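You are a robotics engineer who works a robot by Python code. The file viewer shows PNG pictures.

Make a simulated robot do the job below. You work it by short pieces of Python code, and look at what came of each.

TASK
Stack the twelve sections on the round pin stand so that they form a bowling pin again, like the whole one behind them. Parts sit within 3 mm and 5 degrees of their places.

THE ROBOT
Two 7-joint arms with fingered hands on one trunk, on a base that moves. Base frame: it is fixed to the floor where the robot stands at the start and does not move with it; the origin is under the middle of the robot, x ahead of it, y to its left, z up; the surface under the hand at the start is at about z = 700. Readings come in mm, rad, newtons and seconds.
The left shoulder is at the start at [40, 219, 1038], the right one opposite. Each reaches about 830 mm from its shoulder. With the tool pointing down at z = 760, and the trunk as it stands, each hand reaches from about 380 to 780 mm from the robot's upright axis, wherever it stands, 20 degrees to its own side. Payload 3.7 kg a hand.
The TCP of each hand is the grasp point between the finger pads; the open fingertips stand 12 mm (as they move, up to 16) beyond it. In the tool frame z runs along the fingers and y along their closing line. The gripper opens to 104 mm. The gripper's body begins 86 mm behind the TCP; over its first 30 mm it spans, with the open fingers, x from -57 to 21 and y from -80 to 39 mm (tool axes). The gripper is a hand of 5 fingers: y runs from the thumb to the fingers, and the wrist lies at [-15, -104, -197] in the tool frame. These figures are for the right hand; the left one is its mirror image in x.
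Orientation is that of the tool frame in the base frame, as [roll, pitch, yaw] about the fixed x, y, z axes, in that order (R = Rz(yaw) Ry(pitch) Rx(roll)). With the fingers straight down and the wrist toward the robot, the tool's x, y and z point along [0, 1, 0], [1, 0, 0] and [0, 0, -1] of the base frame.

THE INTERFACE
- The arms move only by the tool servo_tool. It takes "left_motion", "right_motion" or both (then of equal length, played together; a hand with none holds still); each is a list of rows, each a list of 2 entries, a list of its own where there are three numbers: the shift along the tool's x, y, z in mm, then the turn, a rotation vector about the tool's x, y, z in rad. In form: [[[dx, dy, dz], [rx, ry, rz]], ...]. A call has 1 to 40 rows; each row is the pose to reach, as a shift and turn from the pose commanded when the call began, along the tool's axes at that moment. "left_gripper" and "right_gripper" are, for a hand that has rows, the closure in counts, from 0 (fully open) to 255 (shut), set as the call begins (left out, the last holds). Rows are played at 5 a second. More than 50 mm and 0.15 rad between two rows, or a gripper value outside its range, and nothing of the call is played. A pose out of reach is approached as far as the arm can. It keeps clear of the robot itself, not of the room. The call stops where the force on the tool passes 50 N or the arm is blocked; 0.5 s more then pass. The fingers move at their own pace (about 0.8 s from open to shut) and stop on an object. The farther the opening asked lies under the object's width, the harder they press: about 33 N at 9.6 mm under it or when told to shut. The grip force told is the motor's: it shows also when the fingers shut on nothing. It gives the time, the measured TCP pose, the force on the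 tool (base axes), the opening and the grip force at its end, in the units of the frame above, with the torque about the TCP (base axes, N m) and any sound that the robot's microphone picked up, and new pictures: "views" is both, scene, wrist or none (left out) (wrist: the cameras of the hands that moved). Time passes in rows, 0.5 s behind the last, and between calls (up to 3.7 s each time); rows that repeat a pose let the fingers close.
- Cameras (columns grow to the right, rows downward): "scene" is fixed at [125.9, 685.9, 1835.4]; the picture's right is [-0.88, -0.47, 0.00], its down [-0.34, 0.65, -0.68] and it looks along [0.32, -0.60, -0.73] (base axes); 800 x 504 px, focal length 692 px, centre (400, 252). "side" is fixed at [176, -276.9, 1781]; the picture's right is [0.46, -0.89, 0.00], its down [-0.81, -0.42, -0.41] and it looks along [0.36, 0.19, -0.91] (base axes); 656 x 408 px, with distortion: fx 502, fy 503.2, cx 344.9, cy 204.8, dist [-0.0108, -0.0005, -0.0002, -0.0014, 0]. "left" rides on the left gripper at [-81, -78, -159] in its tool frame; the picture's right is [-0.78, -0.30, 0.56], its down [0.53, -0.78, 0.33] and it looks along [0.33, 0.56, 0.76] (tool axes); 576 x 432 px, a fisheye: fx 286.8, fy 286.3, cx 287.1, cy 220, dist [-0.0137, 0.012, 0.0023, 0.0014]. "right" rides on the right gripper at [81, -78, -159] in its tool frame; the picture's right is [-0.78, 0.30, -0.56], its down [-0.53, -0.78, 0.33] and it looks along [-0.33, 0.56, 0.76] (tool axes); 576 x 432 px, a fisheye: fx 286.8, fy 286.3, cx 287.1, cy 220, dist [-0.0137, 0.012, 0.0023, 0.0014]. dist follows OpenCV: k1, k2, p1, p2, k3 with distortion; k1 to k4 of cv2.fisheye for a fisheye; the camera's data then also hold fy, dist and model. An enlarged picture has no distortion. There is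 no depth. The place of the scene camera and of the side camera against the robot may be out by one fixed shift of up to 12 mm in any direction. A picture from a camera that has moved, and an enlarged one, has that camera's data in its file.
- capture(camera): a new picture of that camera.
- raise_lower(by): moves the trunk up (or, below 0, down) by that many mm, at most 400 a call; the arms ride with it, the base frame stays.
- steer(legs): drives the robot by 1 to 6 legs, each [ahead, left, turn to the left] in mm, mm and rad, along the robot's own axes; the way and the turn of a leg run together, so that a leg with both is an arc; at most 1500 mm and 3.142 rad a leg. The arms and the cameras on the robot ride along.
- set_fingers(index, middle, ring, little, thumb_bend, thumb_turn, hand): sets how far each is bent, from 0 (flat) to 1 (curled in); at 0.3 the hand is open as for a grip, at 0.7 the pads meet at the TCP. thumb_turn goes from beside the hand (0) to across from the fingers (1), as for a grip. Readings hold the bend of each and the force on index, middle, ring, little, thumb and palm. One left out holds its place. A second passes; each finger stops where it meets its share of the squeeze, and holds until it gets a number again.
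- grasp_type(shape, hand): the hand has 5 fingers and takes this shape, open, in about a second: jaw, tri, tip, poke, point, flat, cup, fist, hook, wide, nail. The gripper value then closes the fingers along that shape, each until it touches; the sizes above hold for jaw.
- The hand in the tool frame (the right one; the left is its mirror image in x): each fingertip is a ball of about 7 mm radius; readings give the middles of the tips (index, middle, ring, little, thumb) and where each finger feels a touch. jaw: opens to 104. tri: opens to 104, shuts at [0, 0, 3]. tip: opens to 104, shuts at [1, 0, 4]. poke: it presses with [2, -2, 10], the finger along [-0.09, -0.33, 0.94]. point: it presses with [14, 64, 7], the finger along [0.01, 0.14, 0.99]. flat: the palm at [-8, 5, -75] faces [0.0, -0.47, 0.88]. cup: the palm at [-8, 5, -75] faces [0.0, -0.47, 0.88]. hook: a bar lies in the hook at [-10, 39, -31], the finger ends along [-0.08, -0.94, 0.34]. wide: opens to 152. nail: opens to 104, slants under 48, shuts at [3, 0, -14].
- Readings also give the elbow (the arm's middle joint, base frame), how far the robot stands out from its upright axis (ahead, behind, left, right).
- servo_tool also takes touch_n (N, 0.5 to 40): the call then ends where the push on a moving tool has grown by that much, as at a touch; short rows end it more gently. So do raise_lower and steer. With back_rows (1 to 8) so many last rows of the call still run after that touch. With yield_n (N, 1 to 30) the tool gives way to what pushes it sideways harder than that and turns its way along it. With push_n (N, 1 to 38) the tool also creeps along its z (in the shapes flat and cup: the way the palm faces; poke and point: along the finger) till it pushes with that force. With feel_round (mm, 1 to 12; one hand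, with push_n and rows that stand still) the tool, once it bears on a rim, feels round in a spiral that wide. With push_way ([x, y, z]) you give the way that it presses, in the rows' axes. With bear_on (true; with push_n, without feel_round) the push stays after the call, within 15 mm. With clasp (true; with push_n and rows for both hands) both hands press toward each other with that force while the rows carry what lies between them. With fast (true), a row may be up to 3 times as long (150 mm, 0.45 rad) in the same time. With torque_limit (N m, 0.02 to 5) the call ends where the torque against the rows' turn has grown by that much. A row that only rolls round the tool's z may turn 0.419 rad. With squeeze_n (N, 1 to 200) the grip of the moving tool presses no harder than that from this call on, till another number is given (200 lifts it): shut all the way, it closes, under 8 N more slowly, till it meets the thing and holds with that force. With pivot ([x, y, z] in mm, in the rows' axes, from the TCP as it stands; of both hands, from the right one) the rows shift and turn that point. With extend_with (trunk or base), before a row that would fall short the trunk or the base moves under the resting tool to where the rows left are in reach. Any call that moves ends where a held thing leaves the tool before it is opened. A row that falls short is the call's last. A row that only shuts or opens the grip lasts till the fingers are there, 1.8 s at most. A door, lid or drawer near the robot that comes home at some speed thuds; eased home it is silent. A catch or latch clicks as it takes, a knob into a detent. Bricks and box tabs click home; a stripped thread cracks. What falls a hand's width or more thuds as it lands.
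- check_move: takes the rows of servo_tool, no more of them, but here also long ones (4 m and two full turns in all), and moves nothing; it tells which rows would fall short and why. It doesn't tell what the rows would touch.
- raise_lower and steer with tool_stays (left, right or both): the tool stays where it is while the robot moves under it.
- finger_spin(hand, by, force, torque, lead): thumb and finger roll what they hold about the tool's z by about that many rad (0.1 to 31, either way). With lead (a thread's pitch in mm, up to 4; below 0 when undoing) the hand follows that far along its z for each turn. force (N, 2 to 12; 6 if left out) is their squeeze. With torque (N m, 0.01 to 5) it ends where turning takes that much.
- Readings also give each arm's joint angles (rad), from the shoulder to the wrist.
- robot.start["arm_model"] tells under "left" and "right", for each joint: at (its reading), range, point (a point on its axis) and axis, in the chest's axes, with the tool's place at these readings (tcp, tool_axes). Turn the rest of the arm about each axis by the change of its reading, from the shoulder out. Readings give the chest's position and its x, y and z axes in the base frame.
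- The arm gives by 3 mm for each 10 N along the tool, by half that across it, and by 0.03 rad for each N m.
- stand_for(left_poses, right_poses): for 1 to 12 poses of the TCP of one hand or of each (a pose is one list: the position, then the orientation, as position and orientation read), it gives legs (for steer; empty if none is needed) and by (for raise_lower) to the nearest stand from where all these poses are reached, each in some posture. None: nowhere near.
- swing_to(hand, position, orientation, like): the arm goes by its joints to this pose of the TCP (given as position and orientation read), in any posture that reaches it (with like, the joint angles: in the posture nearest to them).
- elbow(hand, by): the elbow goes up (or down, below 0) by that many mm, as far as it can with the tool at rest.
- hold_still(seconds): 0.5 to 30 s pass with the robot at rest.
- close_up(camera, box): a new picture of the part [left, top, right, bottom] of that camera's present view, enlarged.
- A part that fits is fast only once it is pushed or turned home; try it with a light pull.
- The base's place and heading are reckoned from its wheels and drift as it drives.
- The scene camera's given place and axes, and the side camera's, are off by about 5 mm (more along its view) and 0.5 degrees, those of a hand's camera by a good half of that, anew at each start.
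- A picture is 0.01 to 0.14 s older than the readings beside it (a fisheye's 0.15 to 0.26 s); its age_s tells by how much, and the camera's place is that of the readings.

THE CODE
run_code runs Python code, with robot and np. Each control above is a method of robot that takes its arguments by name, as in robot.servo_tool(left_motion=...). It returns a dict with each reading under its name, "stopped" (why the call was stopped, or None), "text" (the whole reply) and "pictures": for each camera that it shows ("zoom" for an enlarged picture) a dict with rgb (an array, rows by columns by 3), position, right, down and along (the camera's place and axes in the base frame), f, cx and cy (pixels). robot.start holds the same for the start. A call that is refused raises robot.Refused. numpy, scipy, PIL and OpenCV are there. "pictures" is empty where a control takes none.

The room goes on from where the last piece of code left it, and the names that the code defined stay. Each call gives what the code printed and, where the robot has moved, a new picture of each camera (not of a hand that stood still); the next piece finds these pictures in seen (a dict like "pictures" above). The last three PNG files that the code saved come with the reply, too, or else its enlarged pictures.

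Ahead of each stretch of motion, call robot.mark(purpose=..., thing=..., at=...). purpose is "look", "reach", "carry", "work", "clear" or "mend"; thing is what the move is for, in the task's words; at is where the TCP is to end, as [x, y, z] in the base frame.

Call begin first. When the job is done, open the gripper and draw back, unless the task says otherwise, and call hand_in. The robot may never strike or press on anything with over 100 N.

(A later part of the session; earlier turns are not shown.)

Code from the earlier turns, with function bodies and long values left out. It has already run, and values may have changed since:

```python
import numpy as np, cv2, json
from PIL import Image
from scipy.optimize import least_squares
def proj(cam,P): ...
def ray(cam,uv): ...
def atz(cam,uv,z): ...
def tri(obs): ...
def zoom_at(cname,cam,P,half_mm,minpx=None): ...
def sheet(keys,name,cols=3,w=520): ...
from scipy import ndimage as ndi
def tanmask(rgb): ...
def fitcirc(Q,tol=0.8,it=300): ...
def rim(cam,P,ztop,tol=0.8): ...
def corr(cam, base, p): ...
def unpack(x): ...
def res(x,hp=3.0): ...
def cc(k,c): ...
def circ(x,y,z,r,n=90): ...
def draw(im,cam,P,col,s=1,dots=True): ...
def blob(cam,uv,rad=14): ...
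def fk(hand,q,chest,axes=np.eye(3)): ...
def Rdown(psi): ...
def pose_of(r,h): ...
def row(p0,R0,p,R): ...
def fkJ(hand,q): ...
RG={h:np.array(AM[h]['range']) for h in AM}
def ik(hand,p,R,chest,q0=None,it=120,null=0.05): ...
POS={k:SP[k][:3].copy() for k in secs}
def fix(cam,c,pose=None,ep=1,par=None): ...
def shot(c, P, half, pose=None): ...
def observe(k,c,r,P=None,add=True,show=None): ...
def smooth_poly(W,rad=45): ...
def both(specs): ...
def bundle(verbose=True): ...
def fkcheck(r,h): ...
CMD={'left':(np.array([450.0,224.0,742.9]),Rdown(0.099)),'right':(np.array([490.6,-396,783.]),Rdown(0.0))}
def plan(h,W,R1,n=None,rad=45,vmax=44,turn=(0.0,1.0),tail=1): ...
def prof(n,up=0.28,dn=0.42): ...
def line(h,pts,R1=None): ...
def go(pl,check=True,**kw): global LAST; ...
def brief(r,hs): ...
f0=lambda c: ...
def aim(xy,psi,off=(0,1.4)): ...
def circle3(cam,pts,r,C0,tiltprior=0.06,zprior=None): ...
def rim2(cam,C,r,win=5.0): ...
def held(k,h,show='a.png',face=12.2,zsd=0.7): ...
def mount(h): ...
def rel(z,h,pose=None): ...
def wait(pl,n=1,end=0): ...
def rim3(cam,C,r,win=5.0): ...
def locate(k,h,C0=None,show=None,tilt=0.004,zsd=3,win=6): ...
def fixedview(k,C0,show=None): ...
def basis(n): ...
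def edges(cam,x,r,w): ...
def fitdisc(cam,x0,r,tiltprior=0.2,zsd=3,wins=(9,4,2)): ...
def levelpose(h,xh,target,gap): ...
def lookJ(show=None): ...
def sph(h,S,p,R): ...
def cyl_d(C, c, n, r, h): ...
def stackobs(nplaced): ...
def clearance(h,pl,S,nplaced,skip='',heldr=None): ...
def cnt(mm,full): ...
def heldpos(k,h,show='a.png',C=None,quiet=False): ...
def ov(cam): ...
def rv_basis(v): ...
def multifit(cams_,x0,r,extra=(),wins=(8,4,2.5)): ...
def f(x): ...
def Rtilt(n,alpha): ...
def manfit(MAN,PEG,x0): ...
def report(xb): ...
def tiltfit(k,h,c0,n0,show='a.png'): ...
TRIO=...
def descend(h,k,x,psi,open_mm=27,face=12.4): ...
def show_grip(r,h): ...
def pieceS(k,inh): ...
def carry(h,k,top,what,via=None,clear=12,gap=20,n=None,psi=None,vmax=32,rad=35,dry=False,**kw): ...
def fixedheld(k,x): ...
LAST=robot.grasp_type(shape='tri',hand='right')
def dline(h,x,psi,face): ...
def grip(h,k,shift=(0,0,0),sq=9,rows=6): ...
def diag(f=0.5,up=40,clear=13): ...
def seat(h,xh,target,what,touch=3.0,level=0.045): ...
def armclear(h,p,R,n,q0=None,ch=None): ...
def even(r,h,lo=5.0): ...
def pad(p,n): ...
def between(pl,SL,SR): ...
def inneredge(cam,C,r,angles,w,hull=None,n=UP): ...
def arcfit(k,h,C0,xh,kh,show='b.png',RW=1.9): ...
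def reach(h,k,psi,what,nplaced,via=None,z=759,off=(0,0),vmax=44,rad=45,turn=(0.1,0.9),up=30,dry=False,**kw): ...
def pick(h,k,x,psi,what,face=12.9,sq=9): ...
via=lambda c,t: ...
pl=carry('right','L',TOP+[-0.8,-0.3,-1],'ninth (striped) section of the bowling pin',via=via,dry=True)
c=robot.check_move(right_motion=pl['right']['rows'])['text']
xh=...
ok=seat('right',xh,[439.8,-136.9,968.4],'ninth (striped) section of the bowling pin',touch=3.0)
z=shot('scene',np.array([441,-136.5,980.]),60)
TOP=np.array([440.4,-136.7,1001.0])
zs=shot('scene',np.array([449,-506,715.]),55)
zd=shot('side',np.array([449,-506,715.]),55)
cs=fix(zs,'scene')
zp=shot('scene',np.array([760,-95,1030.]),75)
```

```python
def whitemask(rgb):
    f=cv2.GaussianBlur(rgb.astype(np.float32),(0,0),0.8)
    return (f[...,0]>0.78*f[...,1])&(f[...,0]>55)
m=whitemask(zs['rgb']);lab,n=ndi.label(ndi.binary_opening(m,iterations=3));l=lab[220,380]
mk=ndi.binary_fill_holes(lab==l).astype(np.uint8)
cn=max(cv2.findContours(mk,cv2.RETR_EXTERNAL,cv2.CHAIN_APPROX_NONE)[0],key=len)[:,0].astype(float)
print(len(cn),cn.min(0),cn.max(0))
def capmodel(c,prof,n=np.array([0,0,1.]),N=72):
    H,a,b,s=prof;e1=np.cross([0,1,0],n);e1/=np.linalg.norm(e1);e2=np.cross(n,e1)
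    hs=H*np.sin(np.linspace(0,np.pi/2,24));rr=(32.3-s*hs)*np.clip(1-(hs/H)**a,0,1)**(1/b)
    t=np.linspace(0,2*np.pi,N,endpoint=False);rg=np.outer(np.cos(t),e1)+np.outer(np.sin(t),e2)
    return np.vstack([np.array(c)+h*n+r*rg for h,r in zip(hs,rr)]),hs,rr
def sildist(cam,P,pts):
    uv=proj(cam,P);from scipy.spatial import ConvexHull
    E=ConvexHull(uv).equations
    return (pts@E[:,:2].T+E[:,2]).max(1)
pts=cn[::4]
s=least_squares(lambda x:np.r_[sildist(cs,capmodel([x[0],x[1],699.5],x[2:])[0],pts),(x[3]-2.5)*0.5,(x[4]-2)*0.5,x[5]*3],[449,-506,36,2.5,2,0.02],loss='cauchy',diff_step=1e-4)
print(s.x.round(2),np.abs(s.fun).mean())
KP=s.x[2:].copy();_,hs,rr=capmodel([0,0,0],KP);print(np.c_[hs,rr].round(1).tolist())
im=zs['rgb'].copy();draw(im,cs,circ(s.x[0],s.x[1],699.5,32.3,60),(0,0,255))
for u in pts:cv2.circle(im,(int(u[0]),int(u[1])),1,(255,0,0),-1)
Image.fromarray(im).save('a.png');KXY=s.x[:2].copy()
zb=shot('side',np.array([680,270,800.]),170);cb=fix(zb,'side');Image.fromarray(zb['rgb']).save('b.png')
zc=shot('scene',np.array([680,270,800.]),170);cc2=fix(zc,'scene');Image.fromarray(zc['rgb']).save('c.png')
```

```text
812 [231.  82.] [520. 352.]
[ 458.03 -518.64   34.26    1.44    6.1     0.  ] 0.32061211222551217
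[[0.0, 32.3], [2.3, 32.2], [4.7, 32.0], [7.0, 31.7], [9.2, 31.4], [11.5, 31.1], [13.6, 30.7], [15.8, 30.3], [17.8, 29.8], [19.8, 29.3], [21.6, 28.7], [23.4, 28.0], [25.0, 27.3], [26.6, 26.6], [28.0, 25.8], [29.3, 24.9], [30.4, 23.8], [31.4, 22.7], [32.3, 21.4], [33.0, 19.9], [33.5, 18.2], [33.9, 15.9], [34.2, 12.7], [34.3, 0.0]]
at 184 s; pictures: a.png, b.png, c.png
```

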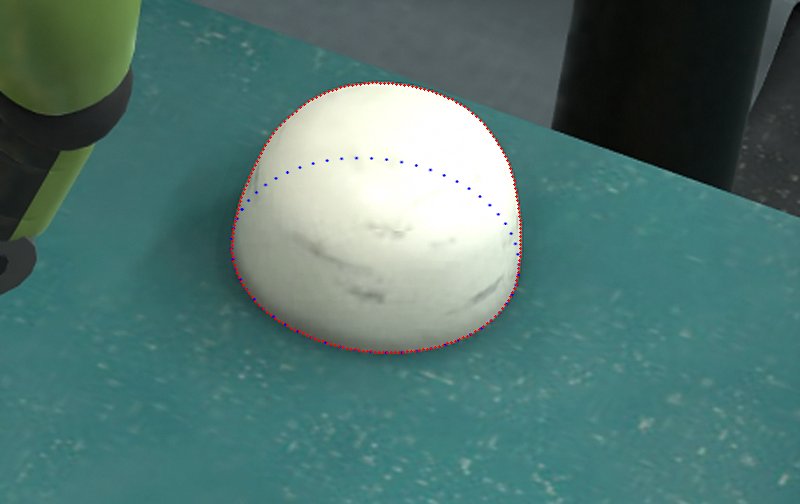

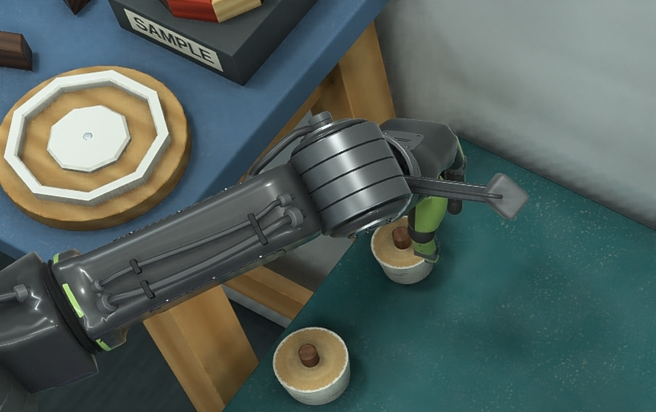

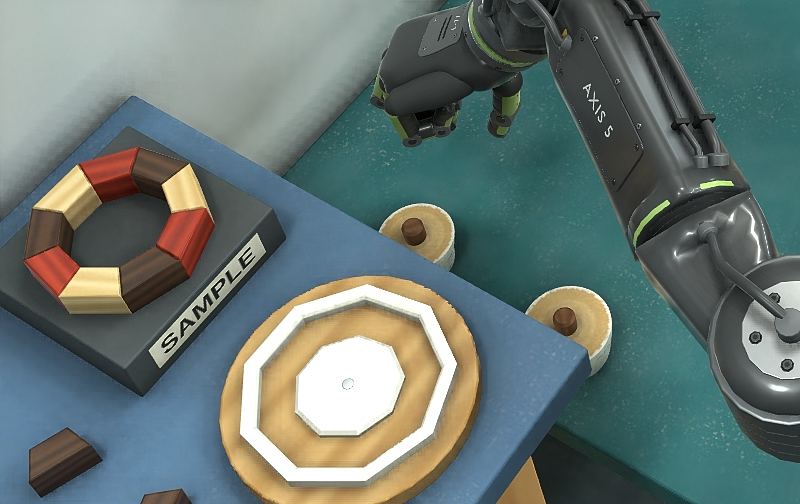

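```python
POS['K']=np.array([KXY[0],KXY[1],734.])
for zt in(890,900,910):
    print(zt,'scene',atz(cc2,np.array([[135,97.],[587,350]]),zt).round(0).tolist(),'side',atz(cb,np.array([[375,0.],[230,158]]),zt).round(0).tolist())
def blued(C,r_):
    yy=319-(C[:,0]-490)*11/380
    d=np.c_[np.maximum(488-C[:,0],0),np.maximum(yy-C[:,1],0),np.maximum(np.maximum(820-C[:,2],C[:,2]-903),0)]
    return np.linalg.norm(d,axis=1)-r_
for k in'AC':
    for psi in(0.2,0.35,0.5,0.65,0.8):
        t=np.r_[aim(POS[k],psi,(0,0.7)),744];C,r_=sph('left',TRIO,t,Rdown(psi));d=blued(C,r_)
        print(k,psi,'hand-blue',d.min().round(),TRIO[d.argmin()],end='');armclear('left',t,Rdown(psi),9)
print(LAST['left_joint angles'],LAST['left_elbow'])
```

```text
890 scene [[866.0, 300.0, 890.0], [491.0, 314.0, 890.0]] side [[829.0, 303.0, 890.0], [639.0, 319.0, 890.0]]
900 scene [[858.0, 304.0, 900.0], [487.0, 318.0, 900.0]] side [[821.0, 297.0, 900.0], [633.0, 312.0, 900.0]]
910 scene [[850.0, 308.0, 910.0], [484.0, 322.0, 910.0]] side [[814.0, 290.0, 910.0], [628.0, 305.0, 910.0]]
A 0.2 hand-blue 20.0 (-42, 10, -60, 18)  ik err 0 margin 1.04 j 6 elbow [330. 315. 968.] arm-stack 297 [('blue', 3), ('rack', 835)]
A 0.35 hand-blue 20.0 (-42, 10, -60, 18)  ik err 0 margin 0.96 j 6 elbow [335. 309. 969.] arm-stack 285 [('blue', 11), ('rack', 820)]
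A 0.5 hand-blue 22.0 (-42, 10, -60, 18)  ik err 0 margin 0.88 j 6 elbow [342. 300. 970.] arm-stack 273 [('blue', 18), ('rack', 806)]
A 0.65 hand-blue 19.0 (-10, 40, -78, 26)  ik err 0 margin 0.8 j 6 elbow [351. 289. 973.] arm-stack 263 [('blue', 27), ('rack', 792)]
A 0.8 hand-blue 16.0 (-10, 40, -78, 26)  ik err 0 margin 0.72 j 6 elbow [360. 276. 976.] arm-stack 254 [('blue', 36), ('rack', 779)]
C 0.2 hand-blue 16.0 (-42, 10, -60, 18)  ik err 0 margin 0.71 j 4 elbow [229. 400. 982.] arm-stack 297 [('blue', 26), ('rack', 855)]
C 0.35 hand-blue 16.0 (-42, 10, -60, 18)  ik err 0 margin 0.7 j 4 elbow [239. 394. 981.] arm-stack 283 [('blue', 32), ('rack', 840)]
C 0.5 hand-blue 18.0 (-42, 10, -60, 18)  ik err 0 margin 0.7 j 4 elbow [250. 388. 982.] arm-stack 269 [('blue', 39), ('rack', 826)]
C 0.65 hand-blue 15.0 (-10, 40, -78, 26)  ik err 0 margin 0.63 j 6 elbow [263. 381. 986.] arm-stack 256 [('blue', 45), ('rack', 813)]
C 0.8 hand-blue 11.0 (-10, 40, -78, 26)  ik err 0 margin 0.55 j 6 elbow [278. 372. 993.] arm-stack 244 [('blue', 49), ('rack', 800)]
[1.4, 0.684, -1.344, 1.321, 0.873, -1.29, 1.018] [342.1, 304.1, 1000.0]
at 184 s; pictures: none, as the robot has not moved
```

```python
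def blued(C,r_):
    yy=316-(C[:,0]-490)*14/372
    d=np.c_[np.maximum(487-C[:,0],0),np.maximum(yy-C[:,1],0),np.maximum(np.maximum(820-C[:,2],C[:,2]-898),0)]
    return np.linalg.norm(d,axis=1)-r_
def blueclear(pl,S=None):
    d=[round(blued(*sph('left',S or TRIO,p,R)).min()) for p,R in zip(pl['P'],pl['R'])];print('blue',d)
for psi in(-0.1,-0.25,-0.4,-0.55):
    print(psi,end='');armclear('right',np.r_[KXY,712],Rdown(psi),9)
print(RG['right'].round(2).tolist())
cR=CMD['right'][0];cL=CMD['left'][0];PSK=-0.3
tL=aim(POS['A'][:2]+[-2,-0.5],0.5,(0,0.7))
specs={'right':dict(W=[cR+[0,0,28],np.r_[cR[:2]+0.33*(KXY-cR[:2])+[15,0],cR[2]+28],np.r_[KXY,860],np.r_[KXY,785]],R1=Rdown(PSK),turn=(0.12,0.92)),
       'left':dict(W=[np.r_[tL,790],np.r_[tL,757.5]],R1=Rdown(0.5),rad=25,turn=(0,0.7))}
pl=wait(both(specs))
clearance('right',dict(P=pl['right']['P'][4:],R=pl['right']['R'][4:]),TRIO,9);clearance('left',pl['left'],TRIO,9,skip='A');blueclear(pl['left'])
print(pl['right']['P'][:7].round(0))
print(robot.check_move(**{h+'_motion':p['rows'] for h,p in pl.items()})['text'][:300])
```

```text
-0.1  ik err 0 margin 0.49 j 4 elbow [ 110. -636. 1029.] arm-stack 318 [('blue', 809), ('rack', 83)]
-0.25  ik err 0 margin 0.4 j 5 elbow [ 116. -635. 1025.] arm-stack 305 [('blue', 796), ('rack', 93)]
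-0.4  ik err 0 margin 0.35 j 5 elbow [ 124. -634. 1020.] arm-stack 291 [('blue', 782), ('rack', 102)]
-0.55  ik err 0 margin 0.32 j 5 elbow [ 135. -632. 1014.] arm-stack 277 [('blue', 768), ('rack', 109)]
[[-1.15, 2.97], [-0.4, 2.57], [-2.57, 2.57], [0.03, 2.51], [-2.86, 2.86], [-2.01, 2.01], [-3.0, 3.0]]
right 15 rows; clearance {'K': (30, 14), 'stack': (34, 0), 'rack': (61, 11), 'pin': (230, 0), 'wall': (344, 3)}
left 19 rows; clearance {'blue': (6, 13), 'C': (77, 18), 'wall': (97, 18), 'pin': (130, 1), 'stack': (220, 0)}
blue [73, 72, 70, 66, 61, 54, 48, 41, 34, 28, 23, 19, 16, 15, 14, 14, 14, 14, 14]
[[ 436. -138. 1011.]
 [ 436. -138. 1015.]
 [ 437. -142. 1026.]
 [ 441. -162. 1037.]
 [ 447. -196. 1039.]
 [ 454. -236. 1038.]
 [ 458. -277. 1027.]]
every row is in reach
left fingertips at the last pose, as now bent (base frame): [[741.0, 239.0, 756.0], [732.0, 255.0, 756.0], [697.0, 254.0, 816.0], [691.0, 263.0, 823.0], [693.0, 224.0, 757.0]]
right fingertips at the last pose, as now bent (base frame): [[471.0, -513.0, 782.0], [466.0, -531.0,
at 184 s; pictures: scene, side
```

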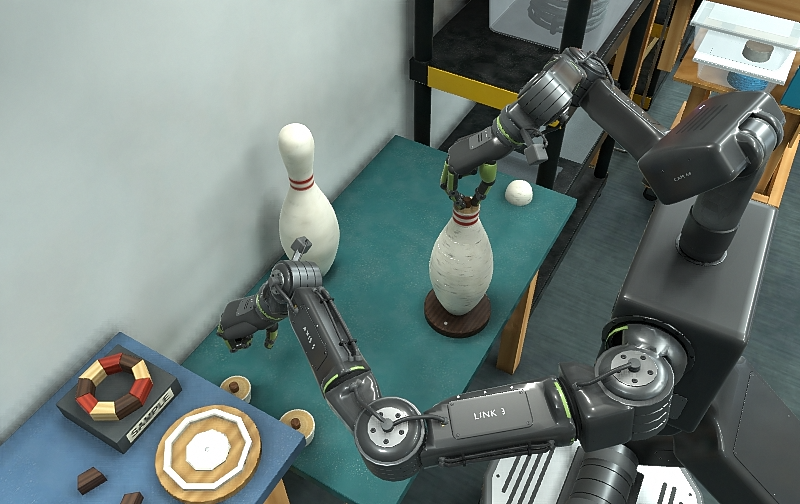

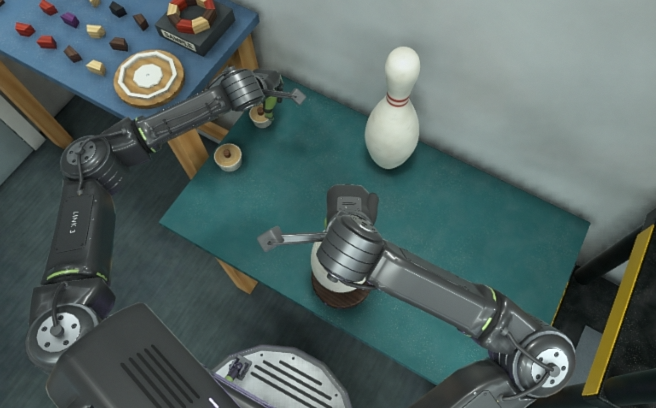

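```python
p,R=pose_of(LAST,'right')
z1=shot('side',p+R@[-10,0,-80],100);c1=fix(z1,'side');im=np.clip(255*(z1['rgb']/255.)**0.6,0,255).astype(np.uint8)
def grid(im,cam,p,R,sx=1):
    for zz,col in((-50,(255,0,0)),(-86,(0,255,0)),(-116,(0,120,255))):
        for x in(-57,21):
            for y in(0,20,39):
                u=proj(cam,p+R@[sx*x,y,zz])[0];cv2.circle(im,(int(u[0]),int(u[1])),3 if y==39 else 2,col,-1)
grid(im,c1,p,R);Image.fromarray(im).resize((984,618)).save('a.png')
pL_,RL_=pose_of(LAST,'left')
z2=shot('scene',pL_+RL_@[10,0,-80],100);c2=fix(z2,'scene');im=np.clip(255*(z2['rgb']/255.)**0.6,0,255).astype(np.uint8);grid(im,c2,pL_,RL_,-1);Image.fromarray(im).save('b.png')
sc=fix(robot.capture(camera='scene')['pictures']['scene'],'scene')
for zt in(700,850,1000):print(zt,atz(sc,np.array([[680,60.],[675,85],[740,110],[790,110]]),zt).round(0).tolist())
```

```text
700 [[254.0, -1285.0, 700.0], [237.0, -1150.0, 700.0], [55.0, -1112.0, 700.0], [-64.0, -1173.0, 700.0]]
850 [[237.0, -1024.0, 850.0], [222.0, -907.0, 850.0], [64.0, -874.0, 850.0], [-38.0, -927.0, 850.0]]
1000 [[220.0, -762.0, 1000.0], [208.0, -663.0, 1000.0], [74.0, -635.0, 1000.0], [-13.0, -680.0, 1000.0]]
at 184 s; pictures: a.png, b.png
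```

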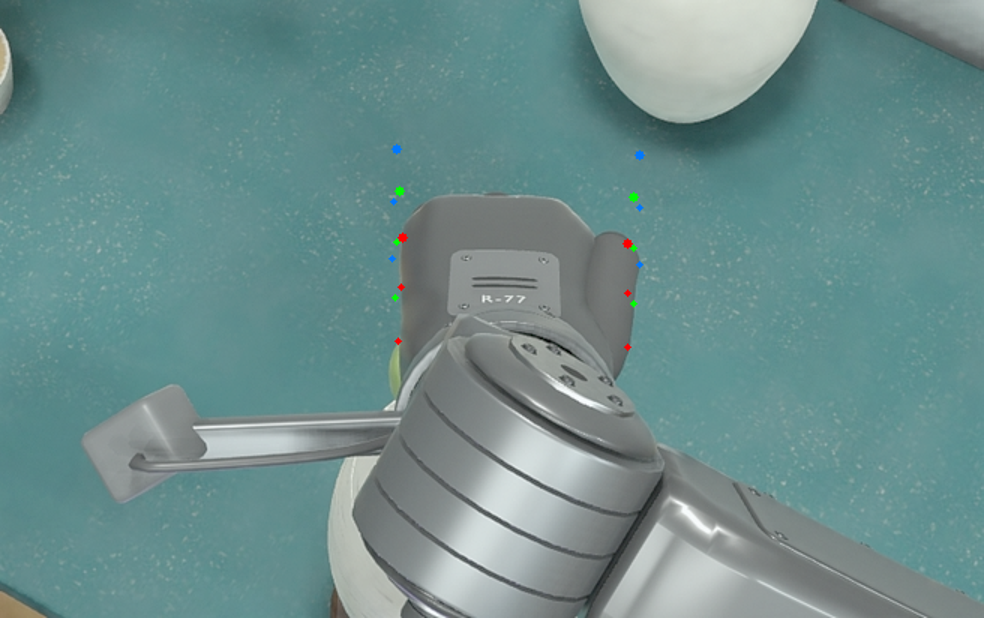

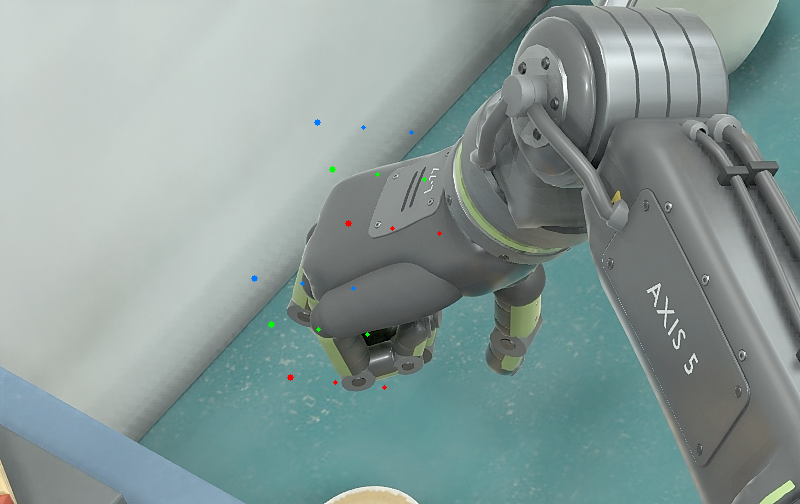

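```python
z3=robot.close_up(camera='scene',box=[560,0,800,230])['pictures']['zoom'];c3=fix(z3,'scene')
im=np.clip(255*(z3['rgb']/255.)**0.7,0,255).astype(np.uint8)
for zz in range(0,1100,100):
    u=proj(c3,np.array([116,-705,zz],float))[0];cv2.circle(im,(int(u[0]),int(u[1])),3,(255,0,0),-1)
    u=proj(c3,np.array([250,-1000,zz],float))[0];cv2.circle(im,(int(u[0]),int(u[1])),3,(0,0,255),-1)
Image.fromarray(im).resize((im.shape[1]*3//2,im.shape[0]*3//2)).save('a.png');print(im.shape)
```

```text
(504, 800, 3)
at 184 s; pictures: a.png
```

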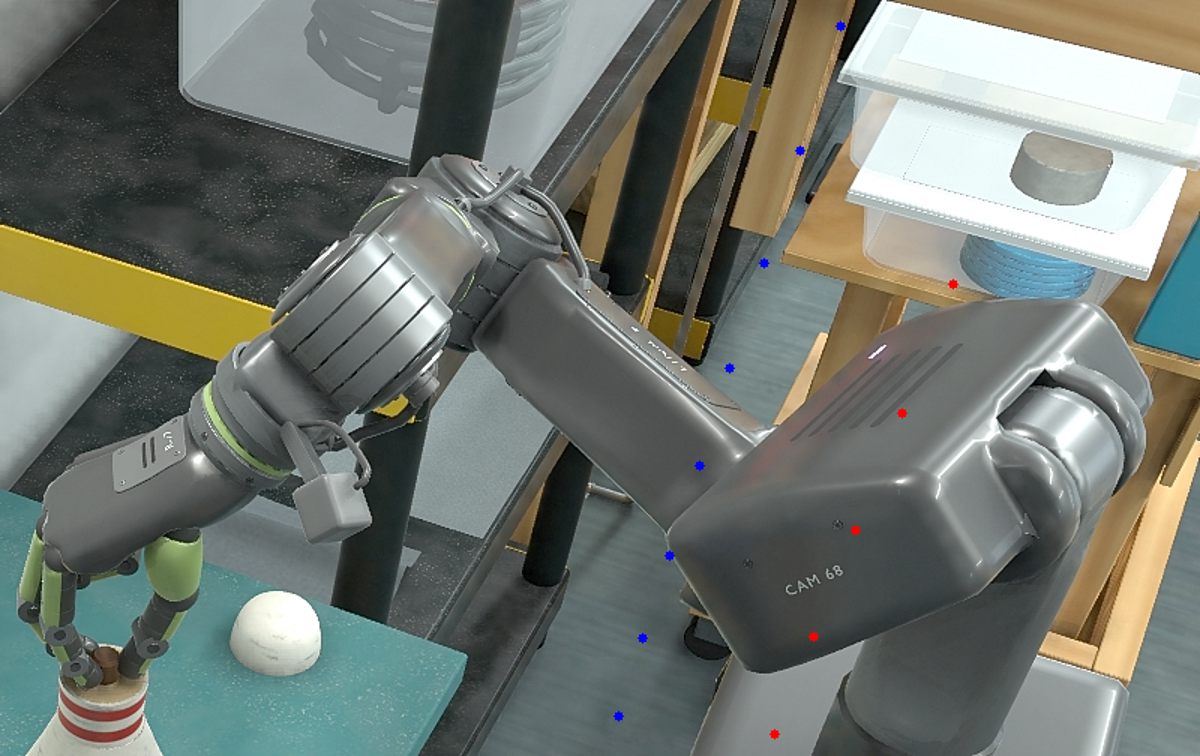

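```python
TRIO2=TRIO+[(-47,13,-88,11),(-47,-3,-103,11),(-45,-22,-120,13),(-47,15,-55,9),(-25,30,-85,12)]
def blued(C,r_):
    yy=316-(C[:,0]-490)*14/372
    d=np.c_[np.maximum(487-C[:,0],0),np.maximum(yy-C[:,1],0),np.maximum(np.maximum(845-C[:,2],C[:,2]-898),0)]
    return np.linalg.norm(d,axis=1)-r_
specs['left']=dict(W=[[701,197,772],np.r_[tL,758]],R1=Rdown(0.5),rad=25,turn=(0,0.7))
pl=wait(both(specs))
blueclear(pl['left'],TRIO2);clearance('left',pl['left'],TRIO2,9)
robot.mark(purpose='reach',thing='tenth section of the bowling pin (right hand lets go and waits above the cap)',at=[float(tL[0]),float(tL[1]),743.])
r=go(pl,right_gripper=cnt(34,104),left_gripper=cnt(34,104))
xA=locate('A','left',C0=POS['A']+[-2,-0.5,-3],show='a.png')
z=shot('side',np.array([715,270,850.]),110);Image.fromarray(z['rgb']).save('b.png')
```

```text
blue [73, 72, 71, 70, 67, 64, 61, 57, 53, 49, 44, 38, 32, 27, 22, 19, 17, 16, 15]
left 19 rows; clearance {'A': (5, 13), 'blue': (6, 17), 'C': (77, 14), 'wall': (97, 18), 'pin': (122, 7)}
t 189.9 stopped None
right [ 458.1 -518.1  787. ] psi -0.294 z [-0.008 -0.003] F [0.6, -0.6, -0.2] M [-0.02, -0.01, -0.03] open 34.8 grip 0.1 [0.0, 0.0, 0.0, 0.1, 0.1, 0.0]
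   touch None elbow [99.5, -636.9, 1037.8] q [1.025, 1.609, -1.225, 2.154, -2.227, 1.019, -2.08]
left [714.8 234.6 760.6] psi 0.497 z [-0.001  0.007] F [0.4, 1.0, 0.3] M [0.03, -0.03, 0.04] open 34.7 grip 0.0 [0.2, 0.0, 0.1, 0.0, 0.0, 0.1]
   touch None elbow [337.5, 301.0, 971.3] q [1.306, 0.67, -1.34, 1.122, 0.803, -1.171, 1.045]
chest [49.7, -101.4, 1035.8] []
  meas-cmd right [0.1 0.5 2. ]
  meas-cmd left [2.  0.3 2.6]
A left at [714.  234.8 728.8] tilt [0.    0.001] sd [0.1  0.19 0.34] | flat [713.8 234.1] -0.4 n 108 | in tool [-0.1  1.3 29.2] | camdata-cmd [1.4 0.6 3.3]
at 190 s; pictures: scene, right, left, side, a.png, b.png
```

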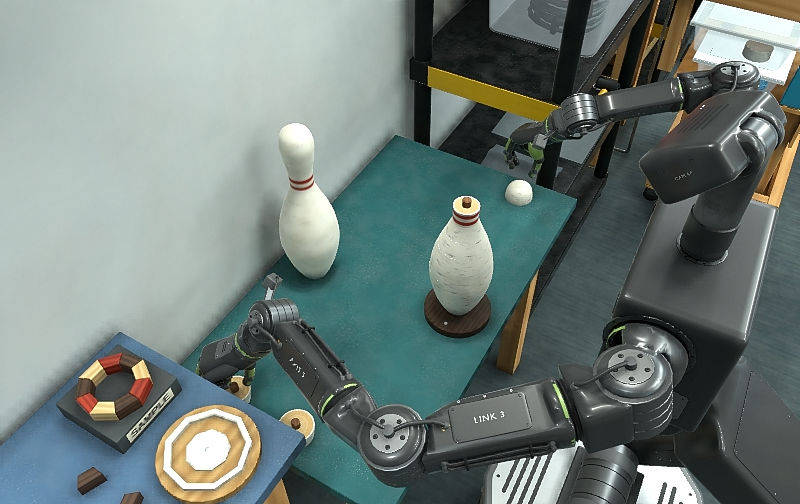

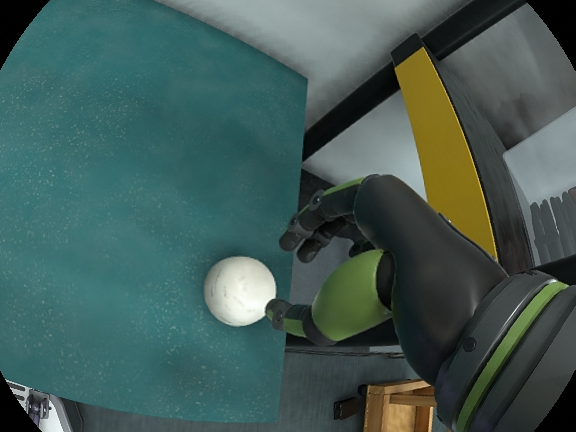

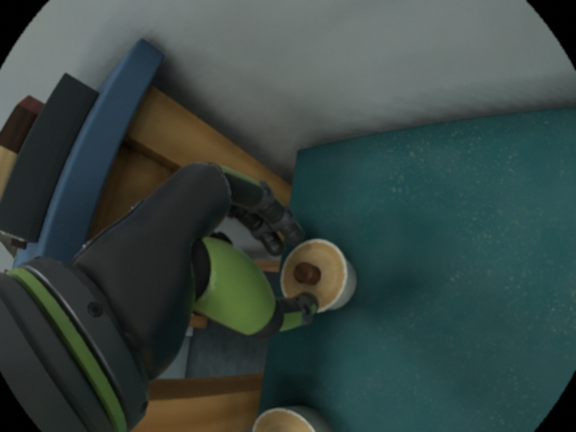

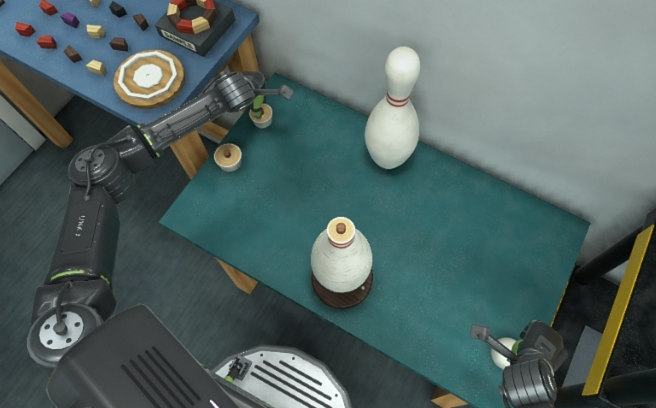

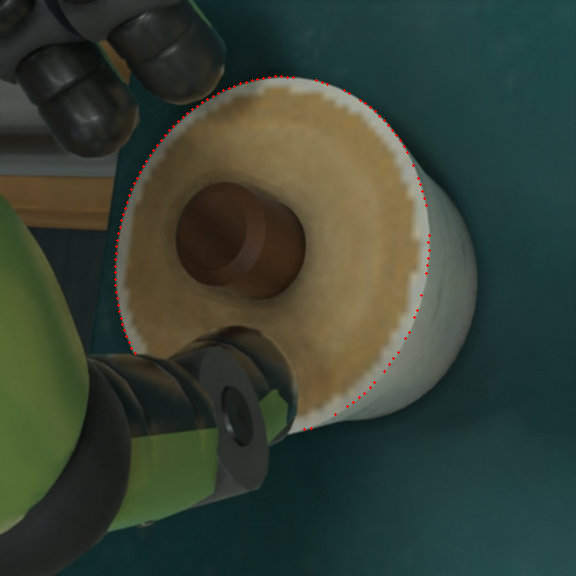

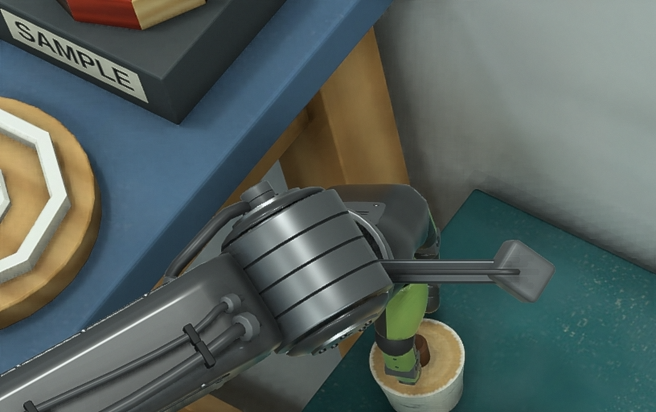

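```python
PL=fixedheld('L',np.array([440.4,-136.7,1000.5]))
ok=pick('left','A',xA,0.5,'tenth section of the bowling pin')
print(ok)
```

```text
t 191.2 stopped None
left [715.8 234.8 744.8] psi 0.497 z [-0.001  0.007] F [0.0, -0.4, 0.4] M [0.03, 0.01, 0.0] open 27.0 grip 0.1 [0.0, 0.0, 0.0, 0.0, 0.0, 0.1]
   touch None elbow [341.3, 295.6, 963.4] q [1.281, 0.654, -1.34, 1.089, 0.791, -1.14, 1.049]
chest [49.7, -101.5, 1035.8] []
  meas-cmd left [2.4 0.4 3.1]
A left at [712.3 235.1 727.6] tilt [-0.     0.001] sd [0.11 0.21 0.38] | flat [712.1 234.4] -0.4 n 61 | in tool [ 1.1 -0.7 14. ] | camdata-cmd [2.7 1.1 3. ]
t 192.9 stopped None
left [715.1 235.6 743.7] psi 0.497 z [-0.001  0.006] F [-0.39, -0.03, 1.74] M [-0.01, 0.0, -0.01] open 7.1 grip 8.7 [4.4, 5.2, 0.0, 0.1, 9.1, 0.0]
   touch [[-5.0, 7.6, 4.6], [6.0, 6.7, 3.3], None, None, [0.6, -7.8, 3.8]] elbow [339.9, 301.6, 965.2] q [1.278, 0.66, -1.34, 1.1, 0.789, -1.141, 1.054]
chest [49.5, -101.5, 1035.8] []
  meas-cmd left [3.  1.  3.7]
tips [[-9.1, 10.2, 4.9], [9.0, 10.3, 4.7], [0.7, -12.1, 3.8]]
held A top [713.7 235.2 727.2] tilt [0.004 0.009] sd [0.168 0.327 0.589 0.011 0.008] n 65 in tool [-0.2  1.6 12.8] bottom [713.6 234.9 695.9]
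True
at 193 s; pictures: scene, left, side, c.png, a.png
```

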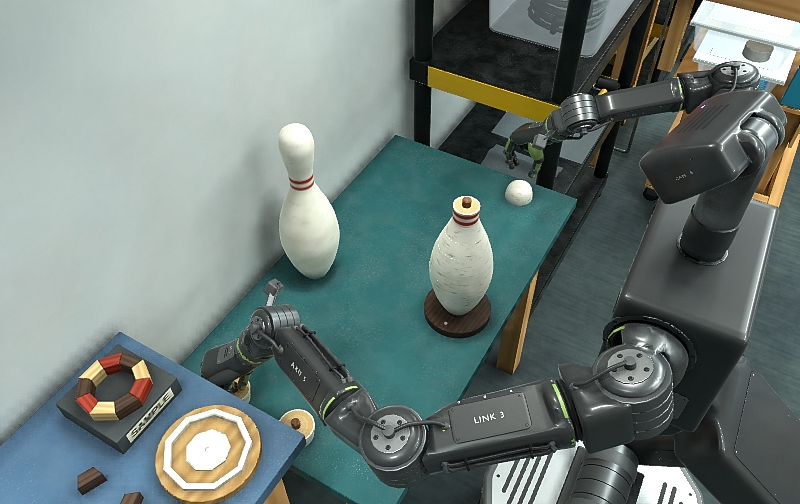

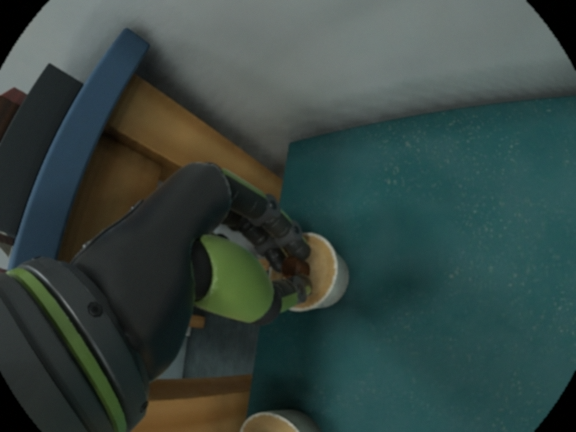

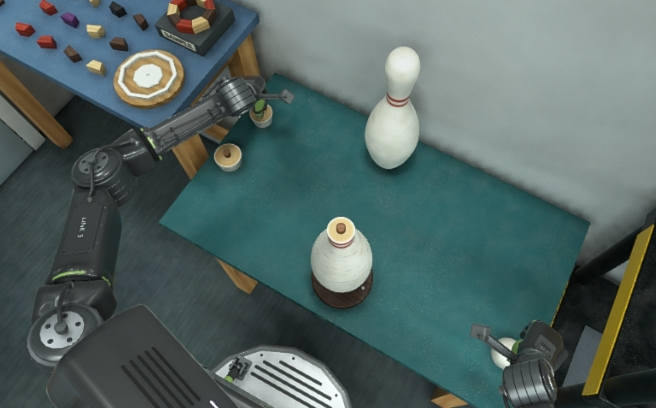

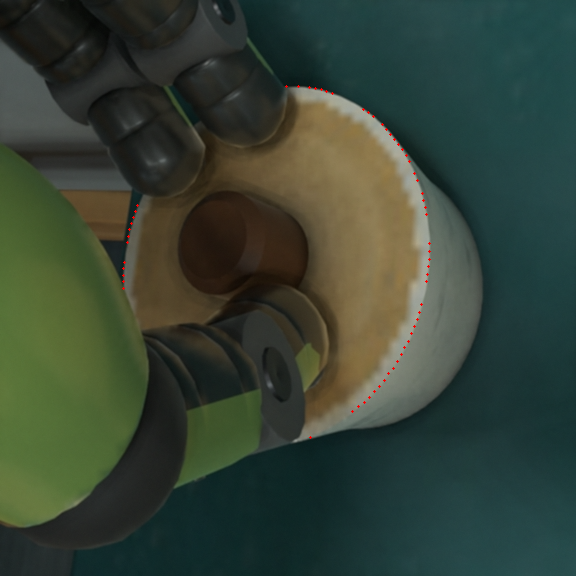

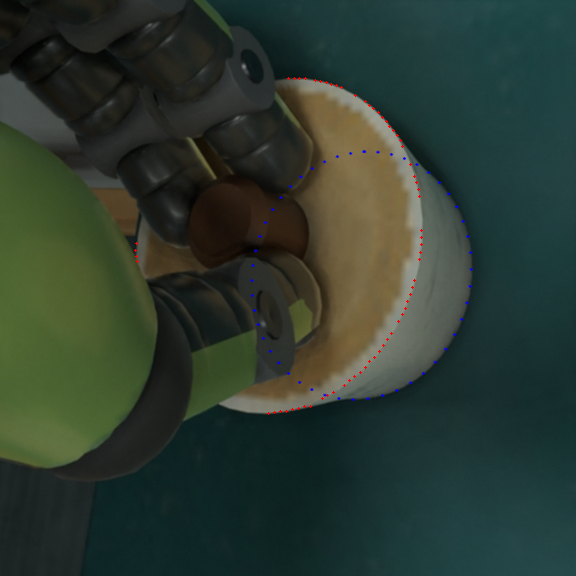

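```python
TL=np.array([438.0,-137.2,997.8])
via=lambda c,t:[c+[0,0,16],c+[-15,-55,50],np.r_[c[:2]+0.68*(t[:2]-c[:2]),t[2]+13],t+[0,0,13]]
pl=carry('left','A',TL,'tenth section of the bowling pin',via=via,dry=True,rad=30)
blueclear(pl['left'],TRIO2)
print(pl['left']['P'].round(0).tolist())
print(robot.check_move(left_motion=pl['left']['rows'])['text'][:200])
```

```text
left 29 rows; clearance {'stack': (4, 28), 'blue': (10, 1), 'C': (69, 0), 'wall': (98, 1), 'pin': (118, 5)}
blue [19, 18, 20, 31, 47, 65, 82, 98, 115, 135, 158, 182, 207, 233, 259, 286, 313, 340, 366, 387, 405, 421, 436, 447, 455, 459, 460, 459, 458]
[[712.0, 235.0, 741.0], [712.0, 234.0, 746.0], [711.0, 230.0, 755.0], [708.0, 219.0, 765.0], [703.0, 203.0, 776.0], [696.0, 184.0, 790.0], [685.0, 166.0, 810.0], [672.0, 151.0, 832.0], [658.0, 135.0, 855.0], [644.0, 119.0, 878.0], [630.0, 103.0, 900.0], [617.0, 88.0, 923.0], [603.0, 72.0, 946.0], [589.0, 56.0, 969.0], [575.0, 40.0, 991.0], [562.0, 25.0, 1014.0], [548.0, 9.0, 1037.0], [534.0, -7.0, 1059.0], [518.0, -27.0, 1073.0], [501.0, -50.0, 1075.0], [486.0, -70.0, 1075.0], [472.0, -89.0, 1075.0], [460.0, -104.0, 1075.0], [451.0, -117.0, 1075.0], [444.0, -127.0, 1073.0], [439.0, -133.0, 1070.0], [437.0, -136.0, 1066.0], [437.0, -136.0, 1063.0], [437.0, -136.0, 1062.0]]
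every row is in reach
left fingertips at the last pose, as now bent (base frame): [[444.0, -148.0, 1060.0], [452.0, -132.0, 1060.0], [444.0, -110.0, 1124.0], [448.0, -100.0, 1131.0], [428.0, -130.0, 1
at 193 s; pictures: scene, side
```

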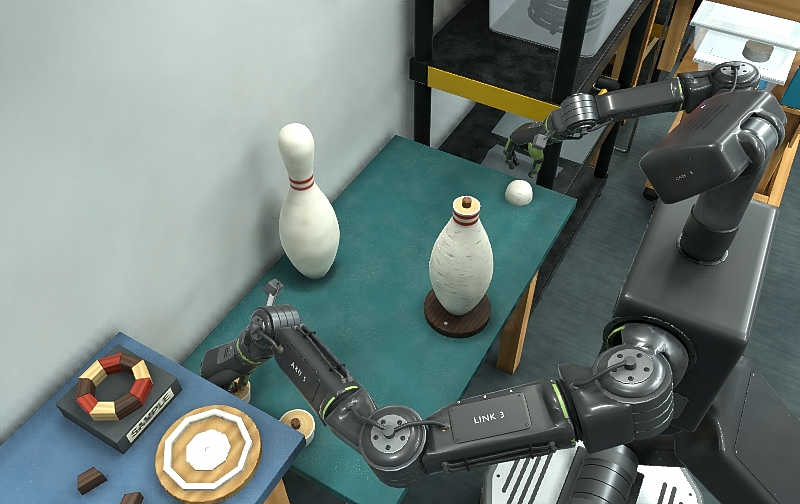

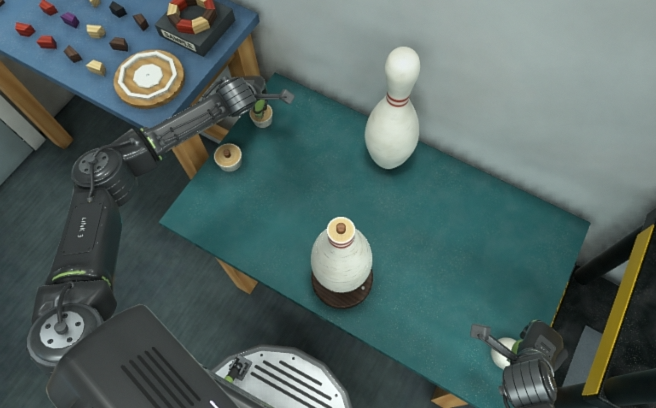

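```python
TL=np.array([438.2,-137.2,998.6])
r=carry('left','A',TL,'tenth section of the bowling pin',via=via,rad=30)
xh,B=heldpos('A','left')
xt=arcfit('L','left',TL,xh,'A')
P=fixedheld('A',xh[:3]+[2,0.5,2])
```

```text
left 29 rows; clearance {'stack': (4, 28), 'blue': (10, 1), 'C': (69, 0), 'wall': (98, 1), 'pin': (118, 5)}
t 198.9 stopped None
left [ 440.3 -135.6 1065.9] psi -0.448 z [-0.002  0.004] F [0.1, 0.6, -0.7] M [0.04, -0.01, -0.02] open 6.6 grip 9.0 [5.9, 6.3, 0.0, 0.1, 9.2, 0.0]
   touch [[-4.6, 5.8, 4.0], [6.1, 7.3, 4.6], None, None, [0.4, -7.4, 4.3]] elbow [379.7, 186.2, 1140.1] q [1.869, 0.269, -1.098, 1.85, 1.41, -1.754, 1.108]
chest [50.0, -102.6, 1036.0] []
  meas-cmd left [3.4 0.7 3.2]
held A top [ 438.  -137.  1049.7] tilt [0.01  0.002] sd [0.469 0.118 0.801 0.015 0.01 ] n 36 in tool [-0.1  1.4 13. ] bottom [ 437.7 -137.  1018.4]
arc L [ 436.1 -138.2] at z 998.6 rim width 2.19 n 111 111 sd [0.06 0.06]
at 199 s; pictures: scene, left, side, a.png, b.png
```

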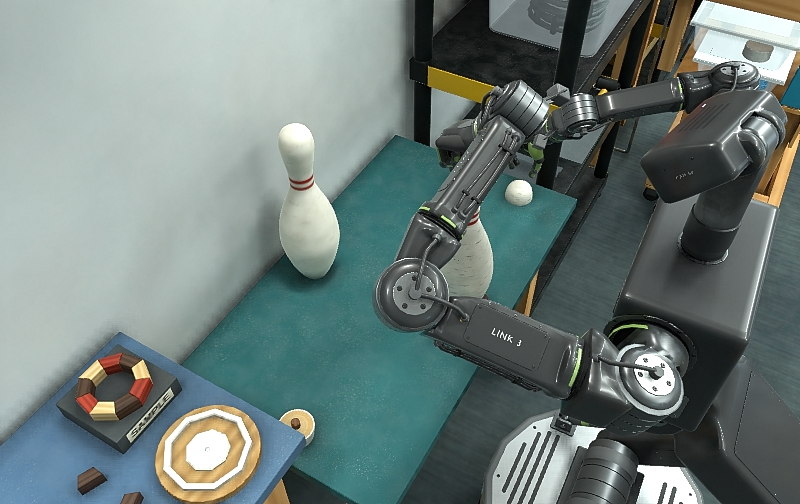

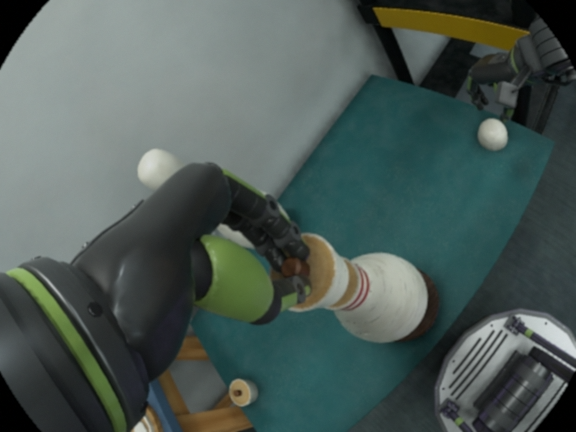

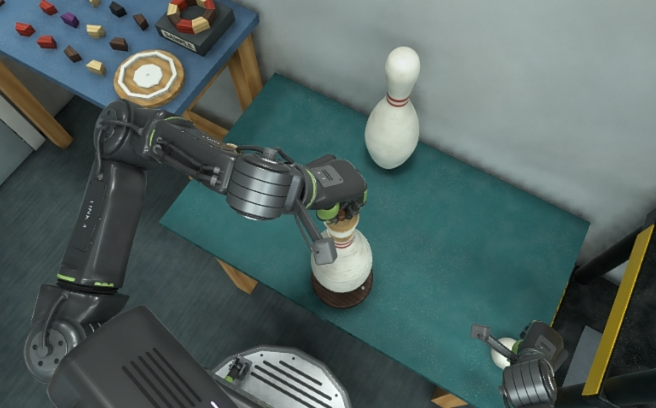

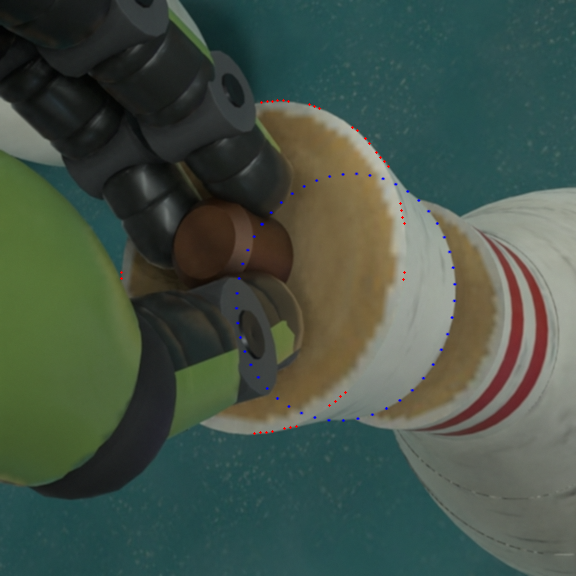

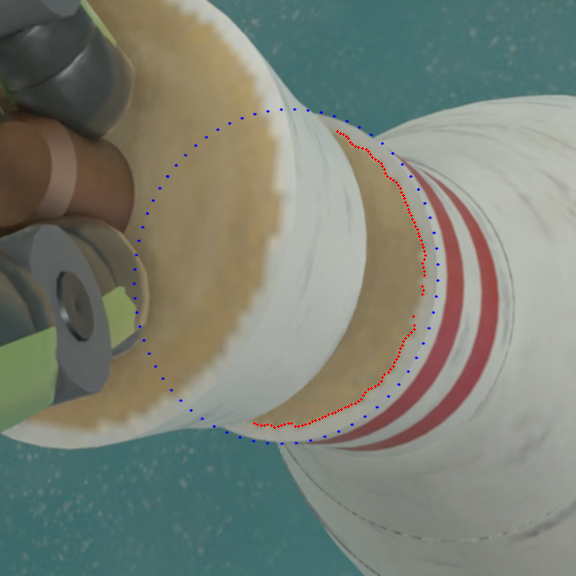

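```python
ok=seat('left',xh,[436.9,-137.7,997.0],'tenth section of the bowling pin',touch=3.0)
print(ok, LAST['stopped'])
x2,B2=heldpos('A','left')
z=shot('side',np.array([441,-136.5,1005.]),55);Image.fromarray(z['rgb']).save('b.png')
```

```text
gap 21.4 shift of hole [-0.8 -0.7]
t 201.9 stopped stopped in row 12 (left hand): the force on the tool changed by as much as was asked; the commanded pose now lies on the row's line, as far along as the tool got
left [ 439.3 -137.6 1044.4] psi -0.448 z [-0.002  0.004] F [-0.8, -0.1, 0.0] M [0.03, -0.01, 0.01] open 6.6 grip 9.0 [5.9, 6.5, 0.0, 0.0, 9.6, 0.0]
   touch [[-4.8, 6.1, 4.3], [5.8, 6.8, 4.0], None, None, [-0.4, -7.3, 4.1]] elbow [386.5, 189.1, 1122.1] q [1.831, 0.278, -1.121, 1.902, 1.379, -1.737, 1.14]
chest [49.9, -102.5, 1036.0] []
  meas-cmd left [ 3.3 -0.6  0. ]
came down 21.5 of 21.4
True stopped in row 12 (left hand): the force on the tool changed by as much as was asked; the commanded pose now lies on the row's line, as far along as the tool got
held A top [ 437.2 -137.6 1031.5] tilt [0.002 0.005] sd [0.421 0.107 0.727 0.014 0.01 ] n 41 in tool [-0.1  1.3 12.9] bottom [ 437.1 -137.8 1000.2]
at 202 s; pictures: scene, left, side, a.png, b.png
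```

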